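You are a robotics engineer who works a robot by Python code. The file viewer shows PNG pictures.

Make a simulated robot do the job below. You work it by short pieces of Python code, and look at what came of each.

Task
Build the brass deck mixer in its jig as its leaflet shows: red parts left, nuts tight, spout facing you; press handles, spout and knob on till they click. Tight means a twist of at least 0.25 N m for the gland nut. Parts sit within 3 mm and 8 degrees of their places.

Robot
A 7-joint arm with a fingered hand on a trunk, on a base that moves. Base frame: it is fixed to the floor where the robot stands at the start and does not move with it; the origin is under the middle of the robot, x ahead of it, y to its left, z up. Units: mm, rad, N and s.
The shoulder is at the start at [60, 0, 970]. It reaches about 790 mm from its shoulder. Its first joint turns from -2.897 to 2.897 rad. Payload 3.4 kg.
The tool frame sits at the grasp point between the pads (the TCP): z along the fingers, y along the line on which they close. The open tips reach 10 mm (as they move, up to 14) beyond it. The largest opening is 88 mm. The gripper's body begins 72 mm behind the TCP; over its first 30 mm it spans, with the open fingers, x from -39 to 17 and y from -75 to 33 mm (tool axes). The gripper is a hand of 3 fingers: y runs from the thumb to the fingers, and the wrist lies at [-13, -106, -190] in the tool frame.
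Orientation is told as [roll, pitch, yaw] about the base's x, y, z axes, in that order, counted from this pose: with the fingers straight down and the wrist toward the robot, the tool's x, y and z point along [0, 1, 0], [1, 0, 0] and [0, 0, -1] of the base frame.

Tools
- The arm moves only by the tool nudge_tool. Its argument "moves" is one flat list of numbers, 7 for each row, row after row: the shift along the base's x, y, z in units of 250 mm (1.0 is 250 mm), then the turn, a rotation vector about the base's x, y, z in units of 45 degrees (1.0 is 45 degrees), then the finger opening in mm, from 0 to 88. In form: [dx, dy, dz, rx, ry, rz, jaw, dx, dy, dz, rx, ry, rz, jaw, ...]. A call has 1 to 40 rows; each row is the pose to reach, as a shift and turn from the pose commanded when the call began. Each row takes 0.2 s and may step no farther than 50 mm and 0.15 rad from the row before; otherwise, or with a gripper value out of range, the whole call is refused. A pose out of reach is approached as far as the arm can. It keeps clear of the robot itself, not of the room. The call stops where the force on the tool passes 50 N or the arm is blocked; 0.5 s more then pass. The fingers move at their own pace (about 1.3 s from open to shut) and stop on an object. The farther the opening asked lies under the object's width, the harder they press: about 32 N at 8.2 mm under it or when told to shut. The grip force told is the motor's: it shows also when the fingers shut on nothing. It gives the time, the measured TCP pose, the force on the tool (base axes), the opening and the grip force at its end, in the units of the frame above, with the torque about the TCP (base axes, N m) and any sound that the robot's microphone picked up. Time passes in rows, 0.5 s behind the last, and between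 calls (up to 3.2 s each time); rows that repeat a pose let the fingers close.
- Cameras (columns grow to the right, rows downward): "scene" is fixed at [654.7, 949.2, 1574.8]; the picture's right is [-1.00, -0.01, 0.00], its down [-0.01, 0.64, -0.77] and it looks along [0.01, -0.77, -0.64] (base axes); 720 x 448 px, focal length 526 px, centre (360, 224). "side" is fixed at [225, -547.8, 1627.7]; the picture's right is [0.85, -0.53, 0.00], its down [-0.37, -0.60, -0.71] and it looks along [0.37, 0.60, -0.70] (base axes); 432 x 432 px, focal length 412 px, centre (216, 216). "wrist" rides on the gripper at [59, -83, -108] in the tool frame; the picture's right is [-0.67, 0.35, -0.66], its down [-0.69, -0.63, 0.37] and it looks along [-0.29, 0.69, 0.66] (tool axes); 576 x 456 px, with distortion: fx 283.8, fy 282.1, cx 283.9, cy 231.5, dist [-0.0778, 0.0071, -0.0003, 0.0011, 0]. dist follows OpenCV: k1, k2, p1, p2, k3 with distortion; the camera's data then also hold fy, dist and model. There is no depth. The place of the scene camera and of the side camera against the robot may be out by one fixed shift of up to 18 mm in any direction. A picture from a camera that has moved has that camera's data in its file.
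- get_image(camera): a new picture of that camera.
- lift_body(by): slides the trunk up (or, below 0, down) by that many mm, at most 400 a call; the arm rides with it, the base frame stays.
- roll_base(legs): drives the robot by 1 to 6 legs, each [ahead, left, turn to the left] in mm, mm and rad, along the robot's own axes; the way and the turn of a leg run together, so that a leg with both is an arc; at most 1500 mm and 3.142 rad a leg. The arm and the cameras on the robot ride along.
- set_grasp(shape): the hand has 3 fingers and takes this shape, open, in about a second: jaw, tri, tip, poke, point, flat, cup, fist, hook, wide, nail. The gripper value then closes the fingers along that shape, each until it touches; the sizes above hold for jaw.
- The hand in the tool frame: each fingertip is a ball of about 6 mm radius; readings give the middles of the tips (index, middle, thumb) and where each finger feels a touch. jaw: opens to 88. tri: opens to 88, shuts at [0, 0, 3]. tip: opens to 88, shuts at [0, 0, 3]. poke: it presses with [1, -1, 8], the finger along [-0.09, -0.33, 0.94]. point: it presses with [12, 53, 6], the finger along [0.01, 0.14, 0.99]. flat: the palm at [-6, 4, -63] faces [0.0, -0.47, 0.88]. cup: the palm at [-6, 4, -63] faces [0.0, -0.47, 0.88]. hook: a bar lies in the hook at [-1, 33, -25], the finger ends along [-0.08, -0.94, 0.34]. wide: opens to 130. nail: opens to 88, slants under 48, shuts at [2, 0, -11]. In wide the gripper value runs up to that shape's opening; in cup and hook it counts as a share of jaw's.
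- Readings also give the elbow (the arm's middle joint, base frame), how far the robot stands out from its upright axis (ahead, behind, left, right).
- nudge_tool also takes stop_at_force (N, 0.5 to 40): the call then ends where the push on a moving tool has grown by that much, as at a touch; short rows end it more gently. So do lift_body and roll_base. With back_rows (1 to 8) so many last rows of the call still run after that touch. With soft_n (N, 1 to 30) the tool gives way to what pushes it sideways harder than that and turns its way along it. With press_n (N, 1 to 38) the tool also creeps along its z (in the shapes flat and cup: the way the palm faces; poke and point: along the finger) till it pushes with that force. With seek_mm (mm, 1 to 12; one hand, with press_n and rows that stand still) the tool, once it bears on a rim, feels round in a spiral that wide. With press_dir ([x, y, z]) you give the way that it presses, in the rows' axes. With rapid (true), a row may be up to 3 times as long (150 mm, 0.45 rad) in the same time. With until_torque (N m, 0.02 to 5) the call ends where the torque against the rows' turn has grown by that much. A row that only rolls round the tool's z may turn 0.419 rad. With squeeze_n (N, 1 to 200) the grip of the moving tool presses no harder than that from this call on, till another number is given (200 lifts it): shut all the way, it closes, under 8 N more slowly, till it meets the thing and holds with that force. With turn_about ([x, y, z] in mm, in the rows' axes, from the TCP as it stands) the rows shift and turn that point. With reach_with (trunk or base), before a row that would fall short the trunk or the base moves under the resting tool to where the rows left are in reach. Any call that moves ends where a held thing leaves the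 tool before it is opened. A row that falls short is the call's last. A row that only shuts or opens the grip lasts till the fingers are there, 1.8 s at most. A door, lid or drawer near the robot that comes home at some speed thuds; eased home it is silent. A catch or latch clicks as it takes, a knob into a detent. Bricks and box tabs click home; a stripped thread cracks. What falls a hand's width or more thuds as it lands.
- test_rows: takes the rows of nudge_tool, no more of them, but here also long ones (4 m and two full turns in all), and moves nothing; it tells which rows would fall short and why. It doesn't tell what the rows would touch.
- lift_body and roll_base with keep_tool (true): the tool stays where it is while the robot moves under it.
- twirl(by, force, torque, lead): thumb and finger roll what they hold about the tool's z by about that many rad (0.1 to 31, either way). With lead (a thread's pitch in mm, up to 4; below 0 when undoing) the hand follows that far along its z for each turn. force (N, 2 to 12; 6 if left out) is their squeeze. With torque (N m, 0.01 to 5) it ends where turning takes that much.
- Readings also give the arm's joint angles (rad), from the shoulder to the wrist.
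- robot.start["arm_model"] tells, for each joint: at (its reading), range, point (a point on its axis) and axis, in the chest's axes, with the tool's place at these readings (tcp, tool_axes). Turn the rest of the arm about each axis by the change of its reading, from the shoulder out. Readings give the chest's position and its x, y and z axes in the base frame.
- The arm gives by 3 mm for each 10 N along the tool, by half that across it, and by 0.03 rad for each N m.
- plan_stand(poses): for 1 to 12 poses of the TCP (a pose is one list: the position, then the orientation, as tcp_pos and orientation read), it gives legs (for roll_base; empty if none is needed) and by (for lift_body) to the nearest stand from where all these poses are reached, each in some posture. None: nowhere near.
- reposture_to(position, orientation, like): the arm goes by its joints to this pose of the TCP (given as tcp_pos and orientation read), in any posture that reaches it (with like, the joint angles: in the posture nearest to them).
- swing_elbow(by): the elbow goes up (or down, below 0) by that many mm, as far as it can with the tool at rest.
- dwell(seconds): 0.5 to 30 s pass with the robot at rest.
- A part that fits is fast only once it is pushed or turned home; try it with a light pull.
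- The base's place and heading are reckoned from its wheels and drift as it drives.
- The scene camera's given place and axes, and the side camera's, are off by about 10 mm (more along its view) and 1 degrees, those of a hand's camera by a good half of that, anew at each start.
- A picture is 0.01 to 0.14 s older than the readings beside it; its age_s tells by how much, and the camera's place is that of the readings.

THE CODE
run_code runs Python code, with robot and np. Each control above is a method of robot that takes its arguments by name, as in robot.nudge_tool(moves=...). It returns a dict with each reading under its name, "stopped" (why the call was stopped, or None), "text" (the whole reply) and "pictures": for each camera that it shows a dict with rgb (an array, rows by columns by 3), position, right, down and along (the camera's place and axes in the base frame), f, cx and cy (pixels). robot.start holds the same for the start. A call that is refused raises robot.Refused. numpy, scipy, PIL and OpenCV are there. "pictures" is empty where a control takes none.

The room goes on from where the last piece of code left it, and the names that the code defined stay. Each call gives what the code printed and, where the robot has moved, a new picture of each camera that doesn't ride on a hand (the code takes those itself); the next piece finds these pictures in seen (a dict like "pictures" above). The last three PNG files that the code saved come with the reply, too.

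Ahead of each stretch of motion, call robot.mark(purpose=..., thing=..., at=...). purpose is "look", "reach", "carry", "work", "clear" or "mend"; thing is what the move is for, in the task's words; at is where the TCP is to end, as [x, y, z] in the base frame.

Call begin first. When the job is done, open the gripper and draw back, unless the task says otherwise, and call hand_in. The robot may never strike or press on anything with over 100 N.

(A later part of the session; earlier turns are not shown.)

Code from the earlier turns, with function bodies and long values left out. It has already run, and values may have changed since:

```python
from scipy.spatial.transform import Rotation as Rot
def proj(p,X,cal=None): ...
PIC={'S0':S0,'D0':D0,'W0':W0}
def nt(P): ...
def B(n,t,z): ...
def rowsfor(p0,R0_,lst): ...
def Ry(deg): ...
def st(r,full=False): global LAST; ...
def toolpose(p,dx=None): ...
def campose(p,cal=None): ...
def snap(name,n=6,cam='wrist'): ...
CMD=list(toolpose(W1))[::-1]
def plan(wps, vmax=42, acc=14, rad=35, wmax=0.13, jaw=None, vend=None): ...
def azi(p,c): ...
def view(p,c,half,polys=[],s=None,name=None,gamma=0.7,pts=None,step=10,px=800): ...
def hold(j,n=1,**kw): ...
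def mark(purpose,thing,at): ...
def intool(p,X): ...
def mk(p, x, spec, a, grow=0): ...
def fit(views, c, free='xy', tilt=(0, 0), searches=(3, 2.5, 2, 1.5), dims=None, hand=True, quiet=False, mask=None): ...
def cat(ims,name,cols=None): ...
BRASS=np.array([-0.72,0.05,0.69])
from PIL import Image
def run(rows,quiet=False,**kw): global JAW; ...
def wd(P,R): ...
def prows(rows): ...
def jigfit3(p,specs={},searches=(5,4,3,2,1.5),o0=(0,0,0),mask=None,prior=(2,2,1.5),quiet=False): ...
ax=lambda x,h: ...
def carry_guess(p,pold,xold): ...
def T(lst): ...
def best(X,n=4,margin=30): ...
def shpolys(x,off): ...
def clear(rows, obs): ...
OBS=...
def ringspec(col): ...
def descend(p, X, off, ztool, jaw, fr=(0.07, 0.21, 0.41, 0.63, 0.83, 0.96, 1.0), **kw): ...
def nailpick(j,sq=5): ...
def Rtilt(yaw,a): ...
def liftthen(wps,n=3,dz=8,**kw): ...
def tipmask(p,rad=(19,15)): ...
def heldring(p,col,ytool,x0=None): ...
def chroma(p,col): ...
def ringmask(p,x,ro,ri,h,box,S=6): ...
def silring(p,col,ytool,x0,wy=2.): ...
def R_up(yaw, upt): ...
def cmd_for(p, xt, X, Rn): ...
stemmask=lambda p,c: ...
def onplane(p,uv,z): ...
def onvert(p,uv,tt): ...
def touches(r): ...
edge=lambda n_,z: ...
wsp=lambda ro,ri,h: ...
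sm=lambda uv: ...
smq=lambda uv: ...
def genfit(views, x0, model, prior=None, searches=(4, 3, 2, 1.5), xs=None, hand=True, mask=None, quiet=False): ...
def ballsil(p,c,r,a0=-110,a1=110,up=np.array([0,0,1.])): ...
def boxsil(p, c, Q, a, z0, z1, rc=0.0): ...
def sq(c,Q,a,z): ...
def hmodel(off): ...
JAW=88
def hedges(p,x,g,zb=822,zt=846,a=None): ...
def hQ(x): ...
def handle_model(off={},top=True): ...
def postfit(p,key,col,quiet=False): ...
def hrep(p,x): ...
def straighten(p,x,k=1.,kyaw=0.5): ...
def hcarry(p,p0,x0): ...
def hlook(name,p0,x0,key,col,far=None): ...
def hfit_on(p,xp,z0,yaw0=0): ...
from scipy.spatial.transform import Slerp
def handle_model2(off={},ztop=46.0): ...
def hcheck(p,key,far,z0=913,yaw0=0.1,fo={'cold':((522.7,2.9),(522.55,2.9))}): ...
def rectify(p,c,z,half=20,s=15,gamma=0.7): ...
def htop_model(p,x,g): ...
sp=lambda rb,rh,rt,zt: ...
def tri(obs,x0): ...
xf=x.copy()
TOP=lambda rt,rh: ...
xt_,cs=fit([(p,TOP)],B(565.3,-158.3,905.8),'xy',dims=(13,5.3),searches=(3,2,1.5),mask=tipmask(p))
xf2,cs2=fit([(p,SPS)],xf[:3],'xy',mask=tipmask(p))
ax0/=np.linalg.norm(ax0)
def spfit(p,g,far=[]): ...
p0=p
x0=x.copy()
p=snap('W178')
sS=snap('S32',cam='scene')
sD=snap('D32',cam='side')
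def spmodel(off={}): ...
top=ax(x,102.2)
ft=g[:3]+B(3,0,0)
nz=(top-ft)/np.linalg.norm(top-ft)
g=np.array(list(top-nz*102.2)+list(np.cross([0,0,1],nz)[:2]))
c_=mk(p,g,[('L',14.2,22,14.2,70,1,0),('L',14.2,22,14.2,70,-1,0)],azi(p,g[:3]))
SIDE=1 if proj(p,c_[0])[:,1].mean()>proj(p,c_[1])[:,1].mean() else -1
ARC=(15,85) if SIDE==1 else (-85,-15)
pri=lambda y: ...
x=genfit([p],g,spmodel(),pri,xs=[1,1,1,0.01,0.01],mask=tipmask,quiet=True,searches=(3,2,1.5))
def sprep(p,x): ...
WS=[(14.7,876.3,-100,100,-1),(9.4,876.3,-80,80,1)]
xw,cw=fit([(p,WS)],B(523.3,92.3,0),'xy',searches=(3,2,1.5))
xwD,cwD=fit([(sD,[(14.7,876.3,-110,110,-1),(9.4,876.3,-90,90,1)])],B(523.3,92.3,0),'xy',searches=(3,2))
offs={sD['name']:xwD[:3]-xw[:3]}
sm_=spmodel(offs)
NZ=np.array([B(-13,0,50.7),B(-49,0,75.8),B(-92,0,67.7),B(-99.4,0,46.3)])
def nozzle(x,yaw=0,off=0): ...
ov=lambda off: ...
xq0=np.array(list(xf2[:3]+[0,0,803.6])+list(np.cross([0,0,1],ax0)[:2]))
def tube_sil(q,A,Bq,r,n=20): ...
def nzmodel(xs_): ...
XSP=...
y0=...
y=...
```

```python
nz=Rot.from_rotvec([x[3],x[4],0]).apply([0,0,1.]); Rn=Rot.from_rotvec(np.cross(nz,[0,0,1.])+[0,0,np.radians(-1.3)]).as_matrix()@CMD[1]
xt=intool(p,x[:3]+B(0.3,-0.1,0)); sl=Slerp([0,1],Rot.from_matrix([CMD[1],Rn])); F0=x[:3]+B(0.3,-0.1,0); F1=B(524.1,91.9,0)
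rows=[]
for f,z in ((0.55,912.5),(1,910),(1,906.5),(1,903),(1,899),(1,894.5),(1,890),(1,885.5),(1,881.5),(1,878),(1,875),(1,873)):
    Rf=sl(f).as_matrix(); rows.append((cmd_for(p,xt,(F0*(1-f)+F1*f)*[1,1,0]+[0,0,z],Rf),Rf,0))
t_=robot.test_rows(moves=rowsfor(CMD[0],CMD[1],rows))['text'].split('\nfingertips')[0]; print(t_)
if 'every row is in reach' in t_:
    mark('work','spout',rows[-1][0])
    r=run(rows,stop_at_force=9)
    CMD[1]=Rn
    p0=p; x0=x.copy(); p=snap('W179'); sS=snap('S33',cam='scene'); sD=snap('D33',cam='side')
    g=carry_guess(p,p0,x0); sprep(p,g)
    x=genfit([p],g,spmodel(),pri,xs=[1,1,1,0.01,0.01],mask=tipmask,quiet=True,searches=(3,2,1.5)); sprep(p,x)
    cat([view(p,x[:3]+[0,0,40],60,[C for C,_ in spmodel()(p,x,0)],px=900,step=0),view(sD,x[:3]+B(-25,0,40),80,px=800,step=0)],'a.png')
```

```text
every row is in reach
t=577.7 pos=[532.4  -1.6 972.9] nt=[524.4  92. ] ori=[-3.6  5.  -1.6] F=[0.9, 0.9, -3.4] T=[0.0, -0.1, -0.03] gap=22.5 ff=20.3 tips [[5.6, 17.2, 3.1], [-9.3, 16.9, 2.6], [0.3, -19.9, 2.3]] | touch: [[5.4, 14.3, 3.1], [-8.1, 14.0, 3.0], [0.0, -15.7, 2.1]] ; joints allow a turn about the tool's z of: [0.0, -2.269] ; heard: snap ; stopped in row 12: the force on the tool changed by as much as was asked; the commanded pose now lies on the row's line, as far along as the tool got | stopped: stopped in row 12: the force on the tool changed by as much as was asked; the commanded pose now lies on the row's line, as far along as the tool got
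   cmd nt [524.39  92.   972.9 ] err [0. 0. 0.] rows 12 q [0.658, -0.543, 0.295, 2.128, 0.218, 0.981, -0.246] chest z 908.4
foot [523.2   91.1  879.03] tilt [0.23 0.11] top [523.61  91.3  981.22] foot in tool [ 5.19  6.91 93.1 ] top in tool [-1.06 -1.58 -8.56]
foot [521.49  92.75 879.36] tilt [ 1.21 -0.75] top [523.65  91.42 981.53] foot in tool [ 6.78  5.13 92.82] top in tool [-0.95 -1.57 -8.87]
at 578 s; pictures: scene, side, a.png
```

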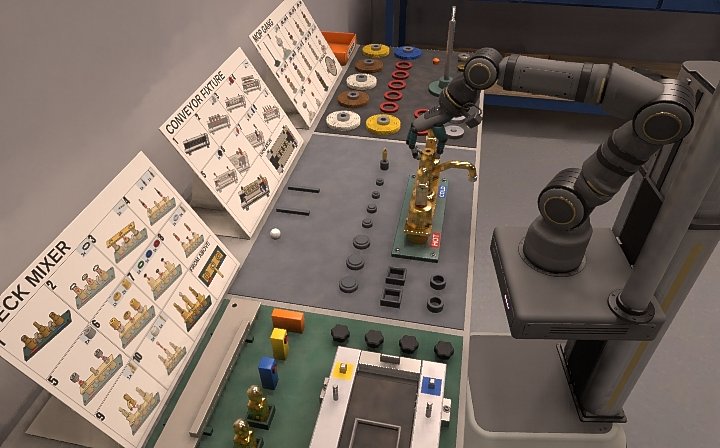

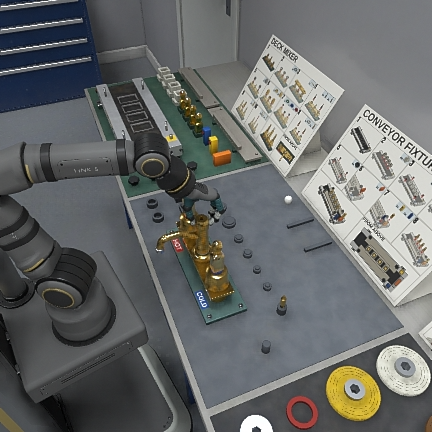

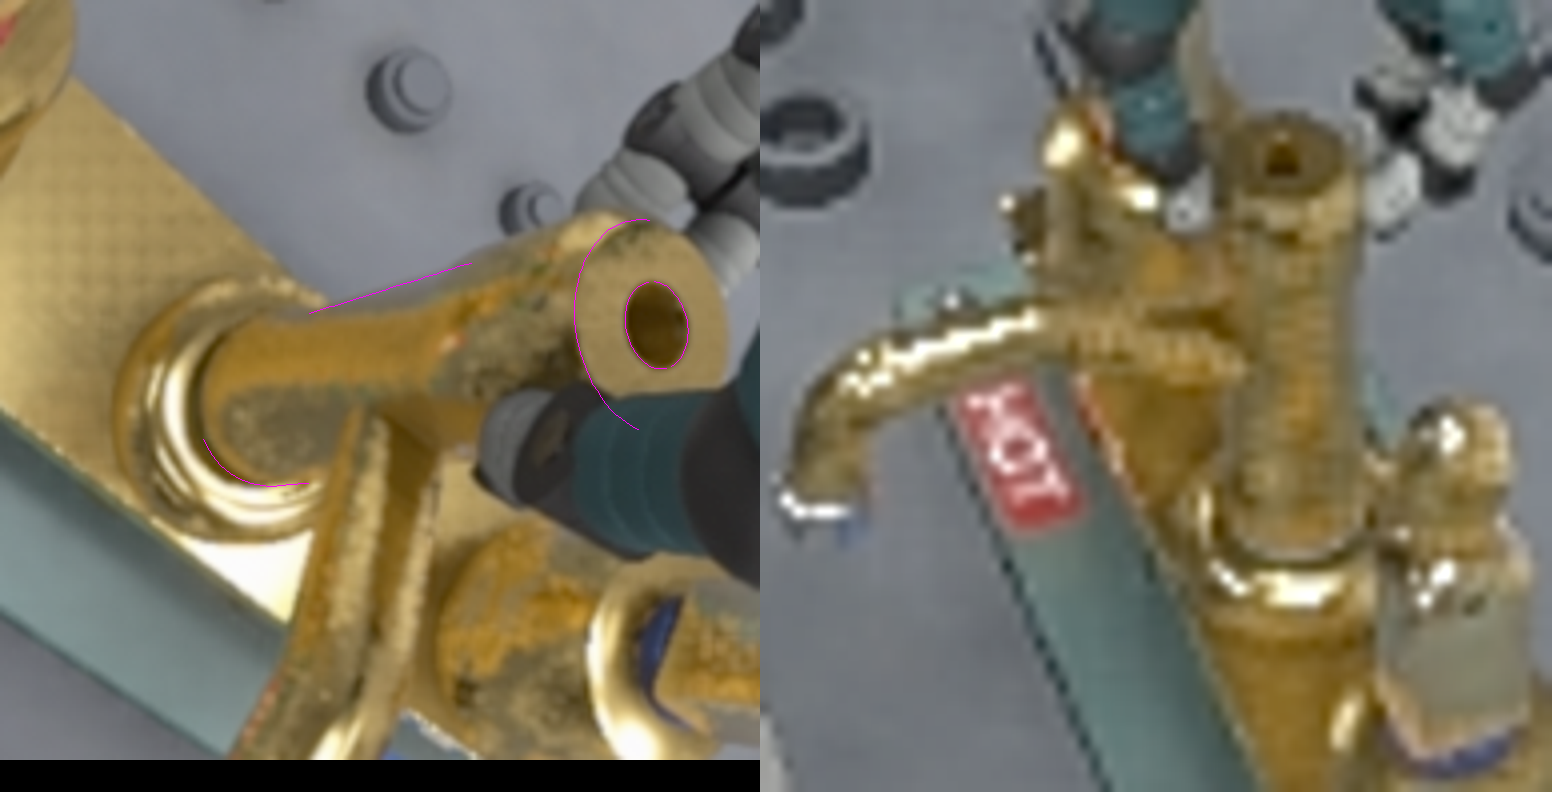

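```python
P0=CMD[0].copy()
r=run([(P0-[0,0,z],Rn,0) for z in (3,6,7,7,7)])
p=snap('W180'); xa,cs=fit([(p,TOP(13.38,5.4))],ax(x,102.2),'xyz',searches=(3,2,1.5),mask=tipmask(p))
r=run([(P0+[0,0,z],Rn,0) for z in (-3,0.5,2.5,2.5,2.5)])
p=snap('W181'); xb,cs=fit([(p,TOP(13.38,5.4))],ax(x,102.2),'xyz',searches=(3,2,1.5),mask=tipmask(p))
XSP['W181']=np.array(list(xb[:3]-[0,0,102.2])+[0,0]); y=genfit([p],y0,nzmodel(XSP),prior=lambda y:(y[1:]-y0[1:])*30,xs=[1,1,1,0.5],searches=(8,5,3,2))
RD_=B(642,-87,845); print(best(RD_,8))
cat([view(PIC[k],RD_,32,px=450,step=0) for k in ['W175','W176','W177','W91','W137','W142']]+[view(sS,RD_,32,px=450,step=0),view(sD,RD_,32,px=450,step=0)],'a.png',4)
```

```text
t=579.0 pos=[532.8  -1.5 971.3] nt=[524.8  92.2] ori=[-3.7  4.6 -1.6] F=[1.3, -1.5, 10.3] T=[-0.04, -0.07, 0.0] gap=22.3 ff=20.0 tips [[5.3, 17.4, 3.5], [-9.3, 16.9, 2.6], [0.3, -19.9, 2.3]] | mean force: [0.67, -1.1, 9.65] ; touch: [[3.7, 14.0, 4.0], [-8.3, 13.8, 2.7], [0.0, -16.5, 2.5]] ; joints allow a turn about the tool's z of: [0.0, -2.269] | stopped: None
   cmd nt [524.39  92.   965.9 ] err [0.4 0.1 5.4] rows 5 q [0.654, -0.546, 0.297, 2.138, 0.218, 0.967, -0.243] chest z 908.6
fit nt [525.13  90.45 979.53]  in tool [-2.83  0.31 -7.77]  res 0.13 n 116
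t=580.1 pos=[533.   -1.8 973.6] nt=[525.   91.9] ori=[-3.6  5.  -1.5] F=[-0.8, 1.2, -8.8] T=[-0.05, -0.07, 0.05] gap=21.8 ff=20.3 tips [[4.1, 18.3, 3.9], [-9.3, 16.9, 2.6], [1.0, -18.9, 1.4]] | mean force: [-0.35, 1.09, -7.21] ; touch: [[3.7, 15.3, 2.9], [-6.5, 13.6, 3.5], [0.2, -16.3, 2.2]] ; joints allow a turn about the tool's z of: [0.0, -2.094] | stopped: None
   cmd nt [524.39  92.   975.4 ] err [ 0.6 -0.2 -1.8] rows 5 q [0.654, -0.543, 0.293, 2.126, 0.216, 0.983, -0.244] chest z 907.6
fit nt [525.59  90.34 979.43]  in tool [-2.79  0.68 -5.85]  res 0.24 n 115
genfit [ 0.19 76.88 76.89  7.55] res 0.20 n 47
[(214, 'W91', array([ 53., 122.])), (225, 'W175', array([206., 164.])), (226, 'W176', array([206., 162.])), (250, 'W97', array([194., 116.])), (260, 'W177', array([178., 190.])), (263, 'W140', array([351.,  60.])), (264, 'W139', array([350.,  61.])), (265, 'W138', array([347.,  65.]))]
at 580 s; pictures: scene, side, a.png
```

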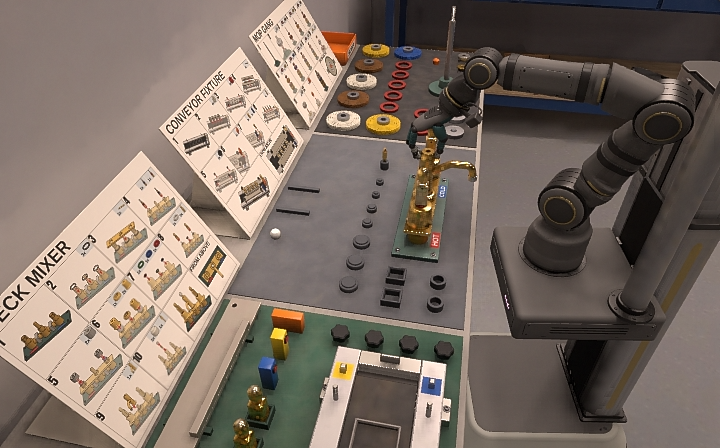

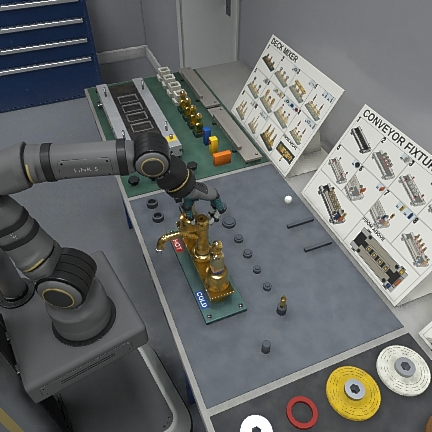

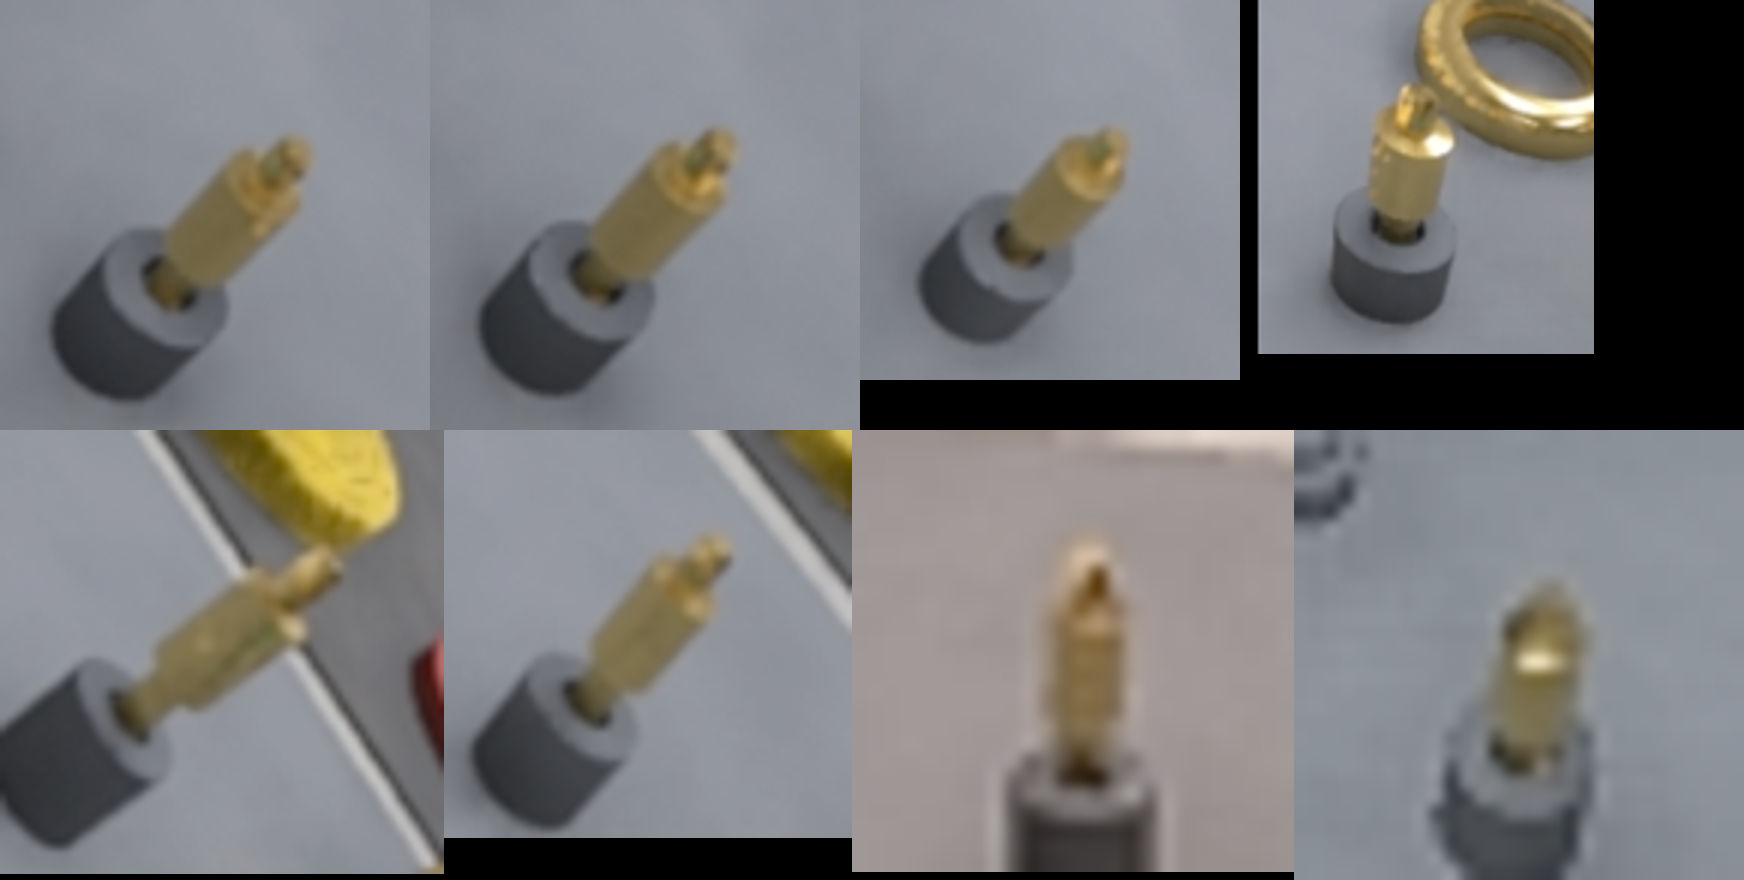

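```python
rsp=lambda rm,z0,z1,rp,zt,rl:[('L',rm,z0+2,rm,z1-2,1,BRASS),('L',rm,z0+2,rm,z1-2,-1,BRASS),(rm-0.2,z0,-70,70,0),(rm,z1,80,115,BRASS),(rm,z1,-115,-80,BRASS),('L',rp,zt-5,rp,zt-1,1,BRASS),('L',rp,zt-5,rp,zt-1,-1,BRASS),(rp-0.4,zt,100,260,BRASS),('L',rl,19,rl,24,1,BRASS),('L',rl,19,rl,24,-1,BRASS)]
V=[PIC[k] for k in ['W175','W176','W177','W91','W137','W142']]
offv=[]
for q in V:
    xh_,_=fit([(q,[(11.5,803.6,-70,70,1),('L',11.5,806,11.5,818,1,1),('L',11.5,806,11.5,818,-1,1),(11.5,822,-70,70,-1)])],B(642.5,-87,0),'xy',quiet=True); offv.append(xh_[:3]); print(q['name'],nt(xh_[:3]))
Hm=np.mean(offv,0)
xr,cs=fit([(q,rsp,o_-Hm) for q,o_ in zip(V,offv)],Hm+[0,0,803.6],'xyt',dims=(6.5,29,53,3,63,3.6),searches=(4,3,2,1.5))
cat([view(q,RD_,32,c_,px=560,step=0) for q,c_ in zip(V,cs)],'a.png',3)
KN=B(835.5,227.5,812); print(best(KN,6))
cat([view(PIC[k],KN,20,px=450,step=0) for k in ['W117','W118','W119','W124','W146','W150']],'b.png',3)
```

```text
W175 [646.08 -88.12   0.  ]
W176 [646.38 -86.82   0.  ]
W177 [645.92 -88.03   0.  ]
W91 [643.4  -86.63   0.  ]
W137 [643.09 -90.97   0.  ]
W142 [645.07 -92.07   0.  ]
fit nt [644.69 -88.9  803.6 ] tilt(nt) [0.91 0.19] in tool [67.52 78.64 92.13] dims [ 5.91 28.16 48.61  3.04 63.92  3.51] res 0.22 n 594
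[(164, 'W149', array([356., 359.])), (165, 'W148', array([357., 362.])), (168, 'W147', array([349., 361.])), (177, 'W146', array([334., 363.])), (177, 'W150', array([325., 364.])), (186, 'W119', array([304., 163.]))]
at 580 s; pictures: a.png, b.png
```

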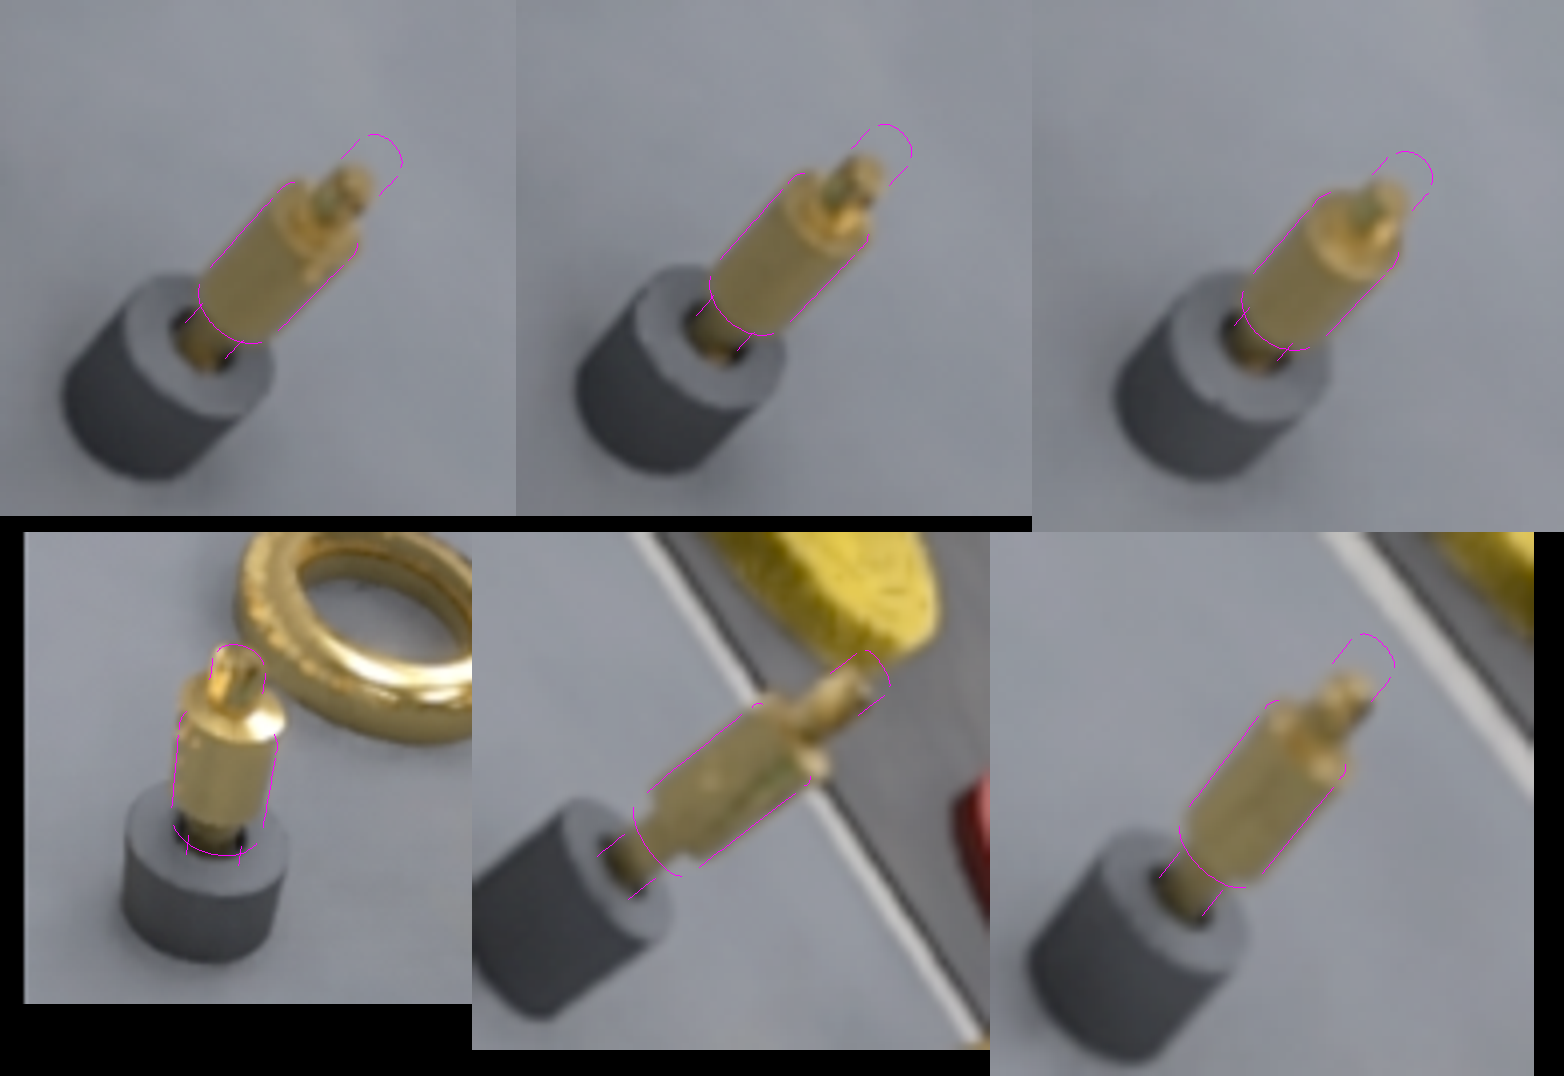

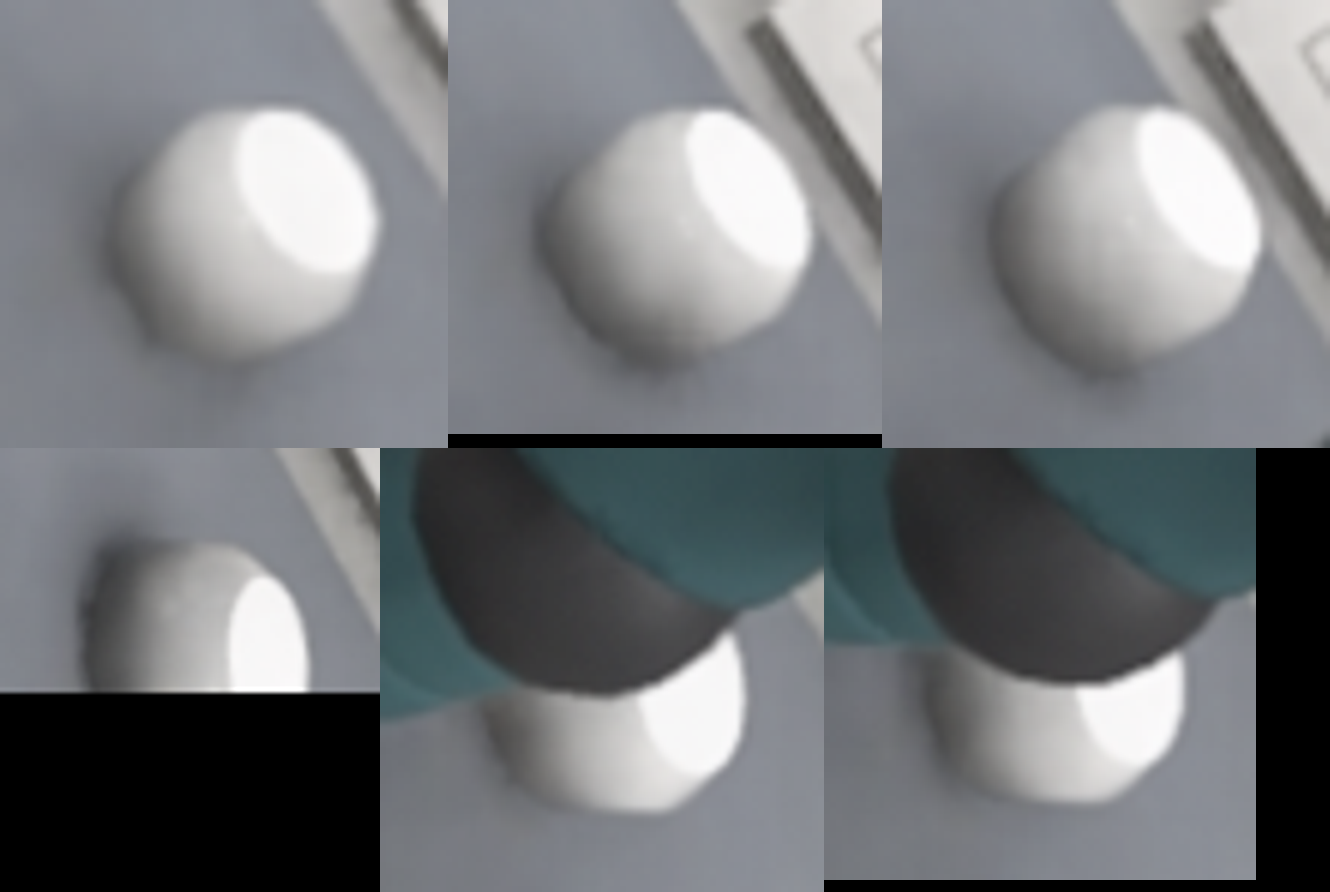

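```python
P0=np.array(LAST['tcp_pos']); CMD[0]=P0+[0,0,1.8]
Rr=Ry(18); RDc=B(644.2,-88.3,0); tg=RDc+[0,0,849]-Rr@np.array([-2.2,0.5,0])
OBS['spoutm']=(523.6,92,16,981); OBS.pop('spout',None)
rows=plan([(P0+B(2,0,38),Rn,16),(B(615,55,1005),Ry(8),50),(B(650,-65,925),Ry(17),40),(tg+B(0,1,40),Rr,15),(tg,Rr)],jaw=lambda u:46-min(1,max(0,u-1.3))*14)
prows(rows); clear(rows[2:],{k:OBS[k] for k in ['hoth','coldh','spoutm']})
t_=robot.test_rows(moves=rowsfor(CMD[0],CMD[1],rows))['text'].split('\nfingertips')[0]; print(t_)
```

```text
[525.6  91.9 985.7] yaw -1.5 j 46 wd 215
[ 531.9   89.8 1008.5] yaw -1.5 j 46 wd 222
[ 565.2   75.9 1008.7] yaw 2.7 j 44 wd 251
[ 599.6   56.4 1002.4] yaw 6.6 j 38 wd 285
[622.   27.3 986.3] yaw 10.0 j 33 wd 317
[632.6  -5.2 964.8] yaw 12.5 j 32 wd 342
[642.  -37.9 943. ] yaw 15.0 j 32 wd 369
[647.5 -68.1 917. ] yaw 17.2 j 32 wd 392
[643.3 -84.7 884. ] yaw 18.0 j 32 wd 399
[643.  -86.1 859.3] yaw 18.0 j 32 wd 400
[643.  -86.4 849. ] yaw 18.0 j 32 wd 400
   clearance hoth 77 (0, array([ 20., -40.,  10.]))
   clearance coldh 23 (5, array([  74., -100.,  -97.]))
   clearance spoutm 19 (0, array([ 20., -40.,  10.]))
every row is in reach
at 580 s; pictures: scene, side
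```

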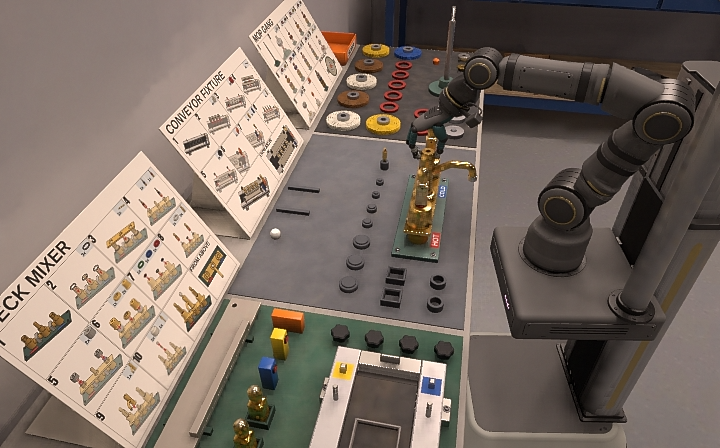

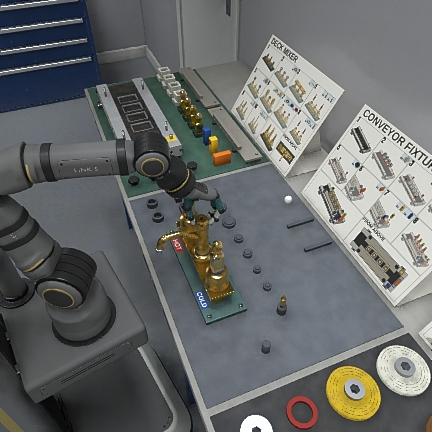

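```python
mark('clear','spout',P0+[0,0,38])
r=hold(46,1)
rows=plan([(P0+B(2,0,38),Rn,16),(B(615,55,1008),Ry(6),50),(B(650,-78,945),Ry(15),40),(tg+B(0,0,40),Rr,15),(tg,Rr)],jaw=lambda u:46-min(1,max(0,u-1.3))*14)
clear(rows[2:],{k:OBS[k] for k in ['coldh']})
mark('reach','lift rod',tg)
r=run(rows)
p=snap('W182')
RSP=lambda z0=29.5,z1=49.5,zt=59.5:[('L',5.9,z0+1,5.9,z1-1,1,BRASS),('L',5.9,z0+1,5.9,z1-1,-1,BRASS),(5.8,z0,-70,70,0),('L',3,zt-6,3,zt-1,1,0),('L',3,zt-6,3,zt-1,-1,0),(2.6,zt,100,260,BRASS),(5.8,z1,-70,70,0)]
x,cs=fit([(p,RSP())],RDc+[0,0,803.6],'xy',mask=tipmask(p))
x,cs=fit([(p,RSP)],x[:3],'xy',dims=(29.5,49.5,59.5),mask=tipmask(p)); print(intool(p,ax(x,42)))
cat([view(p,RDc+[0,0,842],32,cs[0],px=800,step=0),view(p,RDc+[0,0,842],32,px=800,step=0)],'a.png')
```

```text
t=582.4 pos=[531.5  -1.3 973.5] nt=[523.5  92.1] ori=[-3.7  4.9 -1.6] F=[0.0, -0.1, -0.6] T=[0.0, 0.0, -0.02] gap=44.9 ff=0.0 tips [[4.9, 28.8, 3.6], [-9.0, 29.1, 4.0], [0.1, -29.4, 3.2]] | mean force: [-0.18, 0.52, -1.64] ; joints allow a turn about the tool's z of: [0.0, -2.269] | stopped: None
   cmd nt [525.02  91.91 975.4 ] err [-1.5  0.5 -1.9] rows 1 q [0.653, -0.546, 0.291, 2.131, 0.216, 0.979, -0.246] chest z 907.9
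   clearance coldh 34 (1, array([-24., -57., -22.]))
t=585.6 pos=[ 618.2 -199.3  848.1] nt=[643.6 -87.5] ori=[-0.1  0.1 17.6] F=[-0.2, 0.8, 0.5] T=[0.02, -0.03, 0.0] gap=31.2 ff=0.0 tips [[5.3, 22.0, 3.2], [-8.9, 21.4, 3.4], [0.0, -22.5, 3.4]] | joints allow a turn about the tool's z of: [0.524, -1.571] | stopped: None
   cmd nt [643.04 -86.36 849.  ] err [ 0.34 -1.26 -0.9 ] rows 11 q [0.782, 0.286, -0.023, 1.754, 0.728, 0.824, -1.365] chest z 909.3
fit nt [644.91 -88.85 803.6 ]  in tool [-2.02  1.43 44.6 ]  res 0.15 n 143
fit nt [644.08 -88.61 803.6 ]  in tool [-1.54  0.71 44.6 ] dims [30.58 50.51 60.12] res 0.12 n 146
[-1.63  0.7   2.6 ]
at 586 s; pictures: scene, side, a.png
```

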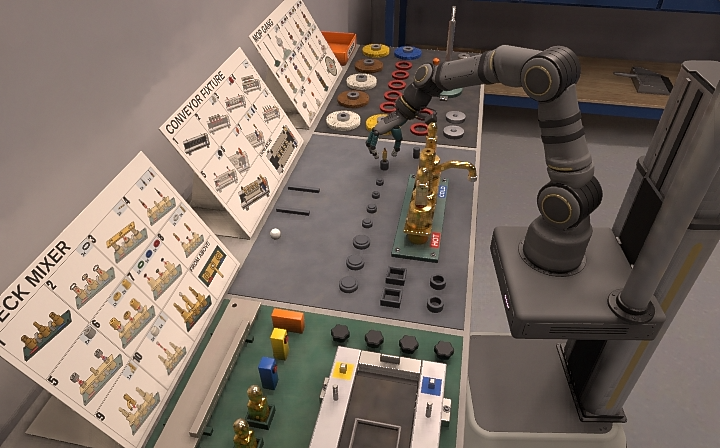

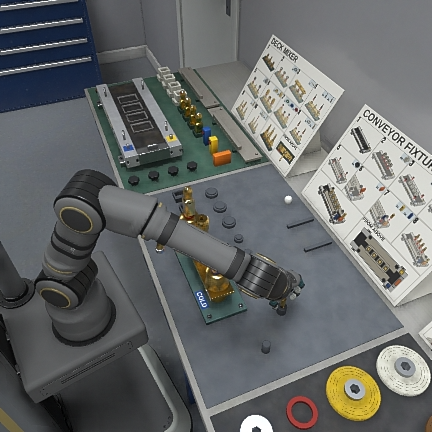

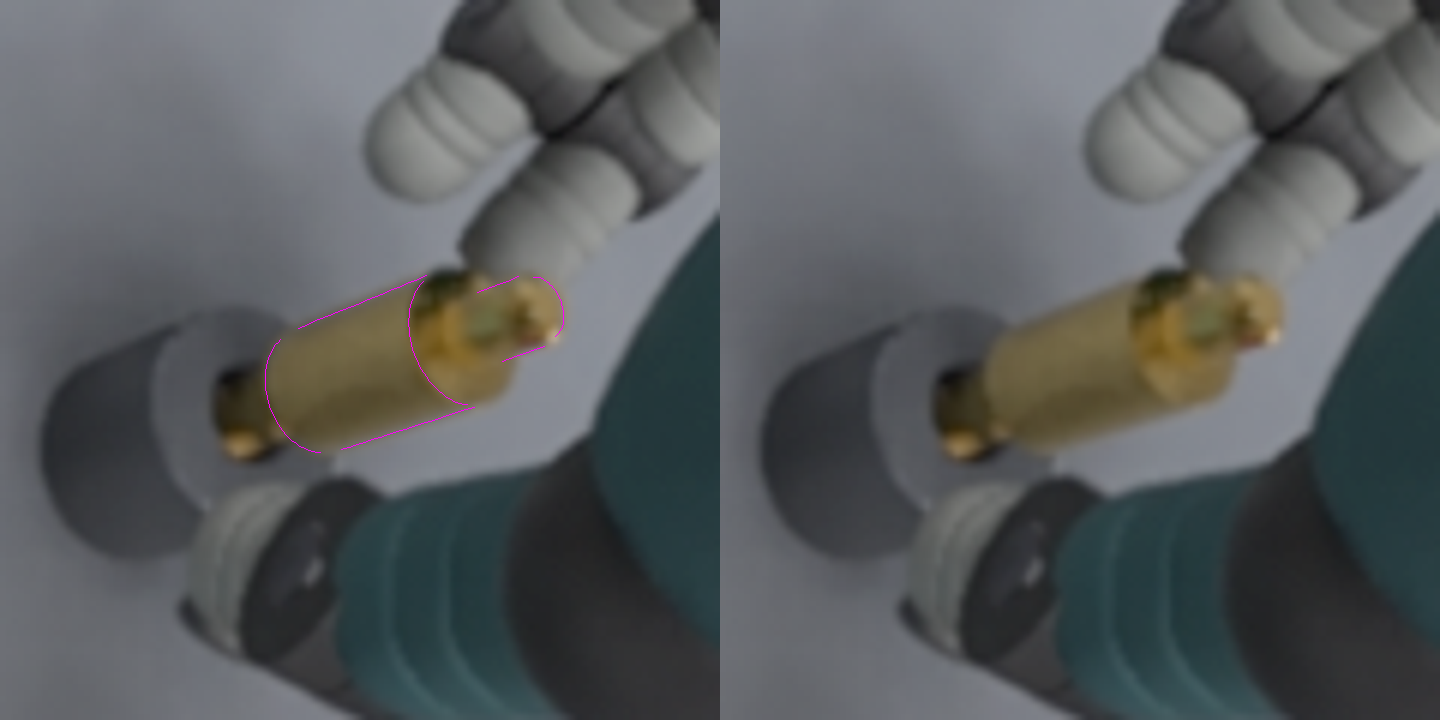

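```python
print(CMD, JAW, nt(CMD[0]))
```

```text
[array([ 617.86, -198.04,  849.  ]), array([[-0.14,  0.99,  0.  ],
       [ 0.99,  0.14,  0.  ],
       [ 0.  ,  0.  , -1.  ]])] 32 [643.04 -86.36 849.  ]
at 586 s; pictures: none, as the robot has not moved
```

```python
pold,xold=p,x
r=hold(0,1,squeeze_n=10)
p=snap('W183')
print(touches(r))
x0=carry_guess(p,pold,xold)
x,C=fit([(p,RSP(30.6,50.5,60.1))],xold[:3],'xy',mask=tipmask(p))
cat([view(p,ax(x,35),40,C[0]),Image.fromarray(p['rgb'])],'a.png')
```

```text
t=587.3 pos=[ 618.2 -199.3  848.1] nt=[643.6 -87.5] ori=[-0.1  0.1 17.6] F=[-0.1, -0.2, 0.5] T=[-0.02, -0.01, 0.03] gap=4.7 ff=7.3 tips [[5.3, 6.0, 3.2], [-10.4, 8.5, 3.2], [-0.2, -9.4, 2.5]] | mean force: [0.2, 0.1, -0.06] ; touch: [[1.4, 3.3, 3.0], [-6.5, 5.3, 2.7], [-0.9, -5.1, 2.3]] ; joints allow a turn about the tool's z of: [0.524, -1.571] | stopped: None
   cmd nt [643.04 -86.36 849.  ] err [ 0.34 -1.26 -0.9 ] rows 1 q [0.784, 0.286, -0.023, 1.754, 0.728, 0.824, -1.365] chest z 909.3
[array([1.4, 3.3, 3. ]), array([-6.5,  5.3,  2.7]), array([-0.9, -5.1,  2.3])]
fit nt [644.61 -88.24 803.6 ]  in tool [-1.35  1.29 44.59]  res 0.47 n 28
at 587 s; pictures: scene, side, a.png
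```

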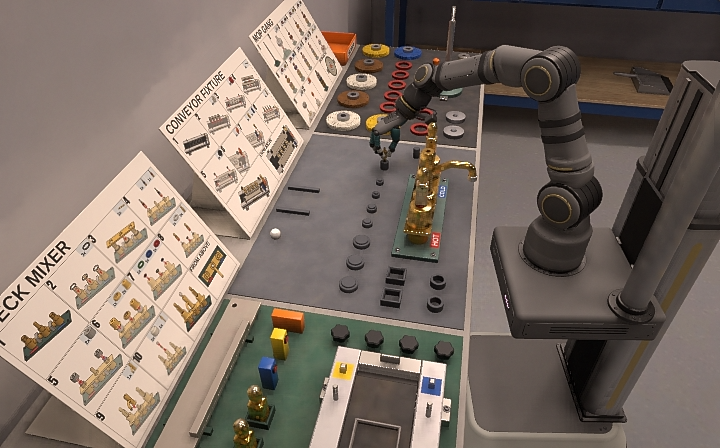

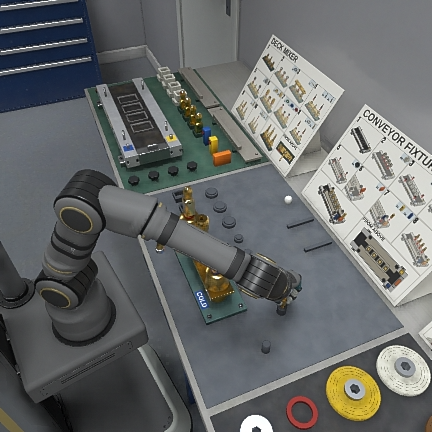

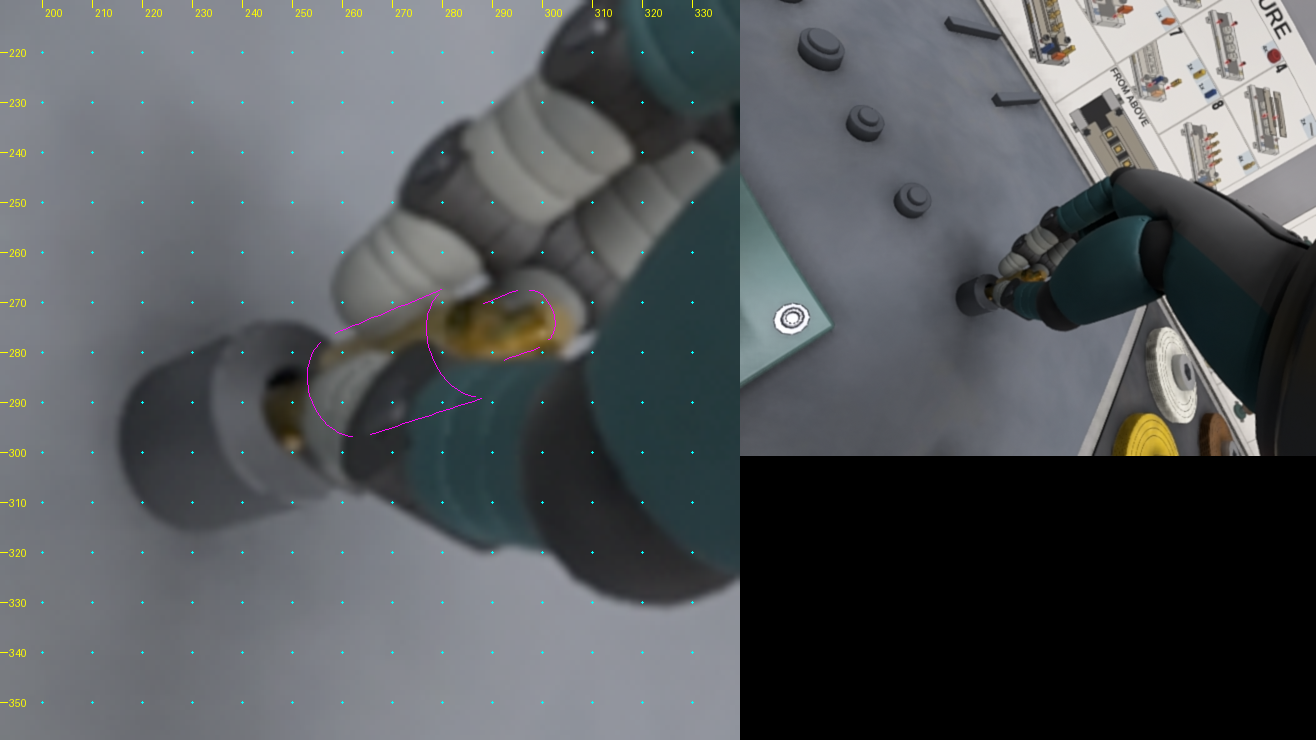

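```python
print(OBS)
Rh=Ry(22)
xt=np.array([-2.3,0.7,44.6])
Xs=B(524.0,91.7,980)
Ph=Xs+[0,0,10]-Rh@xt
print(nt(Ph),wd(Ph,Rh))
wps=[(B(648,-80,950),Ry(18),45),(B(612,40,1040),Ry(21),50),(Ph+[0,0,6],Rh,10),(Ph,Rh)]
rows=liftthen(wps,n=3,dz=9,vmax=36,acc=10)
prows(rows)
clear(rows,{k:OBS[k] for k in ('coldh','hoth','spoutm')})
print(T([(r_[0],r_[1]) for r_ in rows]))
# rod foot clearance
for P,R,j in rows[3:]:
    f=nt(P+R@xt); print(np.round(f,0),'d cold %.0f'%np.hypot(f[0]-523,f[1]-2.5))
```

```text
{'rod': (642, -87, 7, 867), 'coldstem': (523, 3, 4, 938), 'coldsh': (523, 3, 24, 908), 'hotstem': (523.6, 183, 4, 938), 'hotsh': (523.6, 183, 24, 908), 'spig': (523.3, 93.2, 9, 906), 'h1': (555, 363, 16, 890), 'collar': (523.3, 93.2, 25.5, 875), 'coldh': (523.2, 2.5, 12, 1000), 'hoth': (523.6, 183, 12, 1000), 'spoutm': (523.6, 92, 16, 981)}
[ 522.49   93.57 1034.6 ] 215.05163779897876
[643.  -86.4 858. ] yaw 18.0 j 0 wd 399
[643.  -86.4 867. ] yaw 18.0 j 0 wd 399
[643.  -86.4 876. ] yaw 18.0 j 0 wd 399
[643.6 -85.6 884.3] yaw 18.0 j 0 wd 399
[644.9 -84.  903.4] yaw 18.0 j 0 wd 399
[645.5 -78.2 932. ] yaw 18.0 j 0 wd 396
[641.9 -60.7 961.8] yaw 18.4 j 0 wd 384
[634.4 -34.8 983.9] yaw 19.1 j 0 wd 365
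[ 626.3   -7.5 1004.3] yaw 19.8 j 0 wd 346
[ 615.9   19.7 1023.6] yaw 20.5 j 0 wd 326
[ 596.1   45.3 1036.3] yaw 21.2 j 0 wd 299
[ 568.4   66.1 1040.3] yaw 21.5 j 0 wd 266
[ 543.3   81.1 1040.5] yaw 21.8 j 0 wd 238
[ 526.9   90.9 1040.1] yaw 22.0 j 0 wd 220
[ 522.5   93.6 1034.6] yaw 22.0 j 0 wd 215
   clearance coldh 35 (4, array([  74., -100.,  -97.]))
   clearance hoth 56 (14, array([20., 40., 10.]))
   clearance spoutm 50 (14, array([-2., 40., 10.]))
every row is in reach
[645. -88. 840.] d cold 152
[646. -86. 859.] d cold 152
[647. -80. 887.] d cold 149
[643. -63. 917.] d cold 137
[636. -37. 939.] d cold 119
[628.  -9. 960.] d cold 105
[617.  18. 979.] d cold 96
[598.  43. 992.] d cold 85
[570.  64. 996.] d cold 78
[545.  79. 996.] d cold 80
[528.  89. 996.] d cold 87
[524.  92. 990.] d cold 89
at 587 s; pictures: scene, side
```

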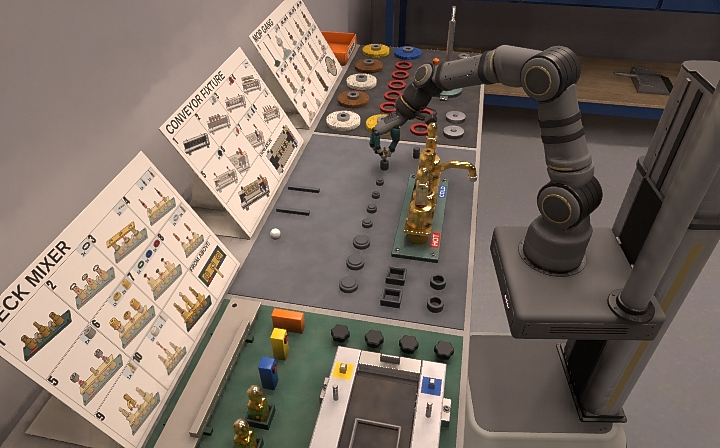

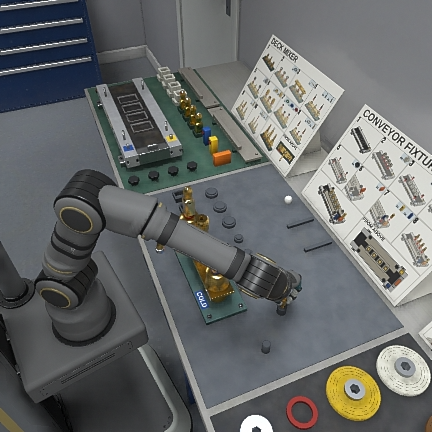

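```python
mark('carry','lift rod',Ph)
P=CMD[0].copy()
r=run([(P+[0,0,d],CMD[1],0) for d in (6,15,26,37,45)])
pold,xold=p,x
p=snap('W184')
print(touches(r))
R_,t_=toolpose(p)
x0=t_+R_@np.array([-2,0.8,44.6])
sp=[('L',3.5,1,3.5,22,1,BRASS),('L',3.5,1,3.5,22,-1,BRASS),(3.4,0,-70,70,BRASS)]
C=mk(p,np.array(list(x0)+[0,0]),sp+RSP(30.6,50.5,60.1),azi(p,x0),0)
cat([view(p,x0+[0,0,30],40,[]),view(p,x0+[0,0,30],40,C)],'a.png')
```

```text
t=588.9 pos=[ 618.4 -197.8  894.5] nt=[643.5 -86. ] ori=[-0.1  0.1 17.6] F=[-1.1, 0.9, -0.2] T=[-0.01, -0.02, -0.02] gap=4.7 ff=6.4 tips [[5.3, 6.0, 3.2], [-9.2, 7.7, 3.3], [-0.2, -9.4, 2.5]] | touch: [[2.0, 3.6, 2.7], [-6.6, 4.6, 3.4], [-0.8, -4.8, 1.6]] ; joints allow a turn about the tool's z of: [2.967, -1.396] | stopped: None
   cmd nt [643.04 -86.36 894.  ] err [0.54 0.24 0.5 ] rows 5 q [0.764, 0.236, -0.04, 1.67, 0.658, 0.925, -1.253] chest z 909.3
[array([2. , 3.6, 2.7]), array([-6.6,  4.6,  3.4]), array([-0.8, -4.8,  1.6])]
at 589 s; pictures: scene, side, a.png
```

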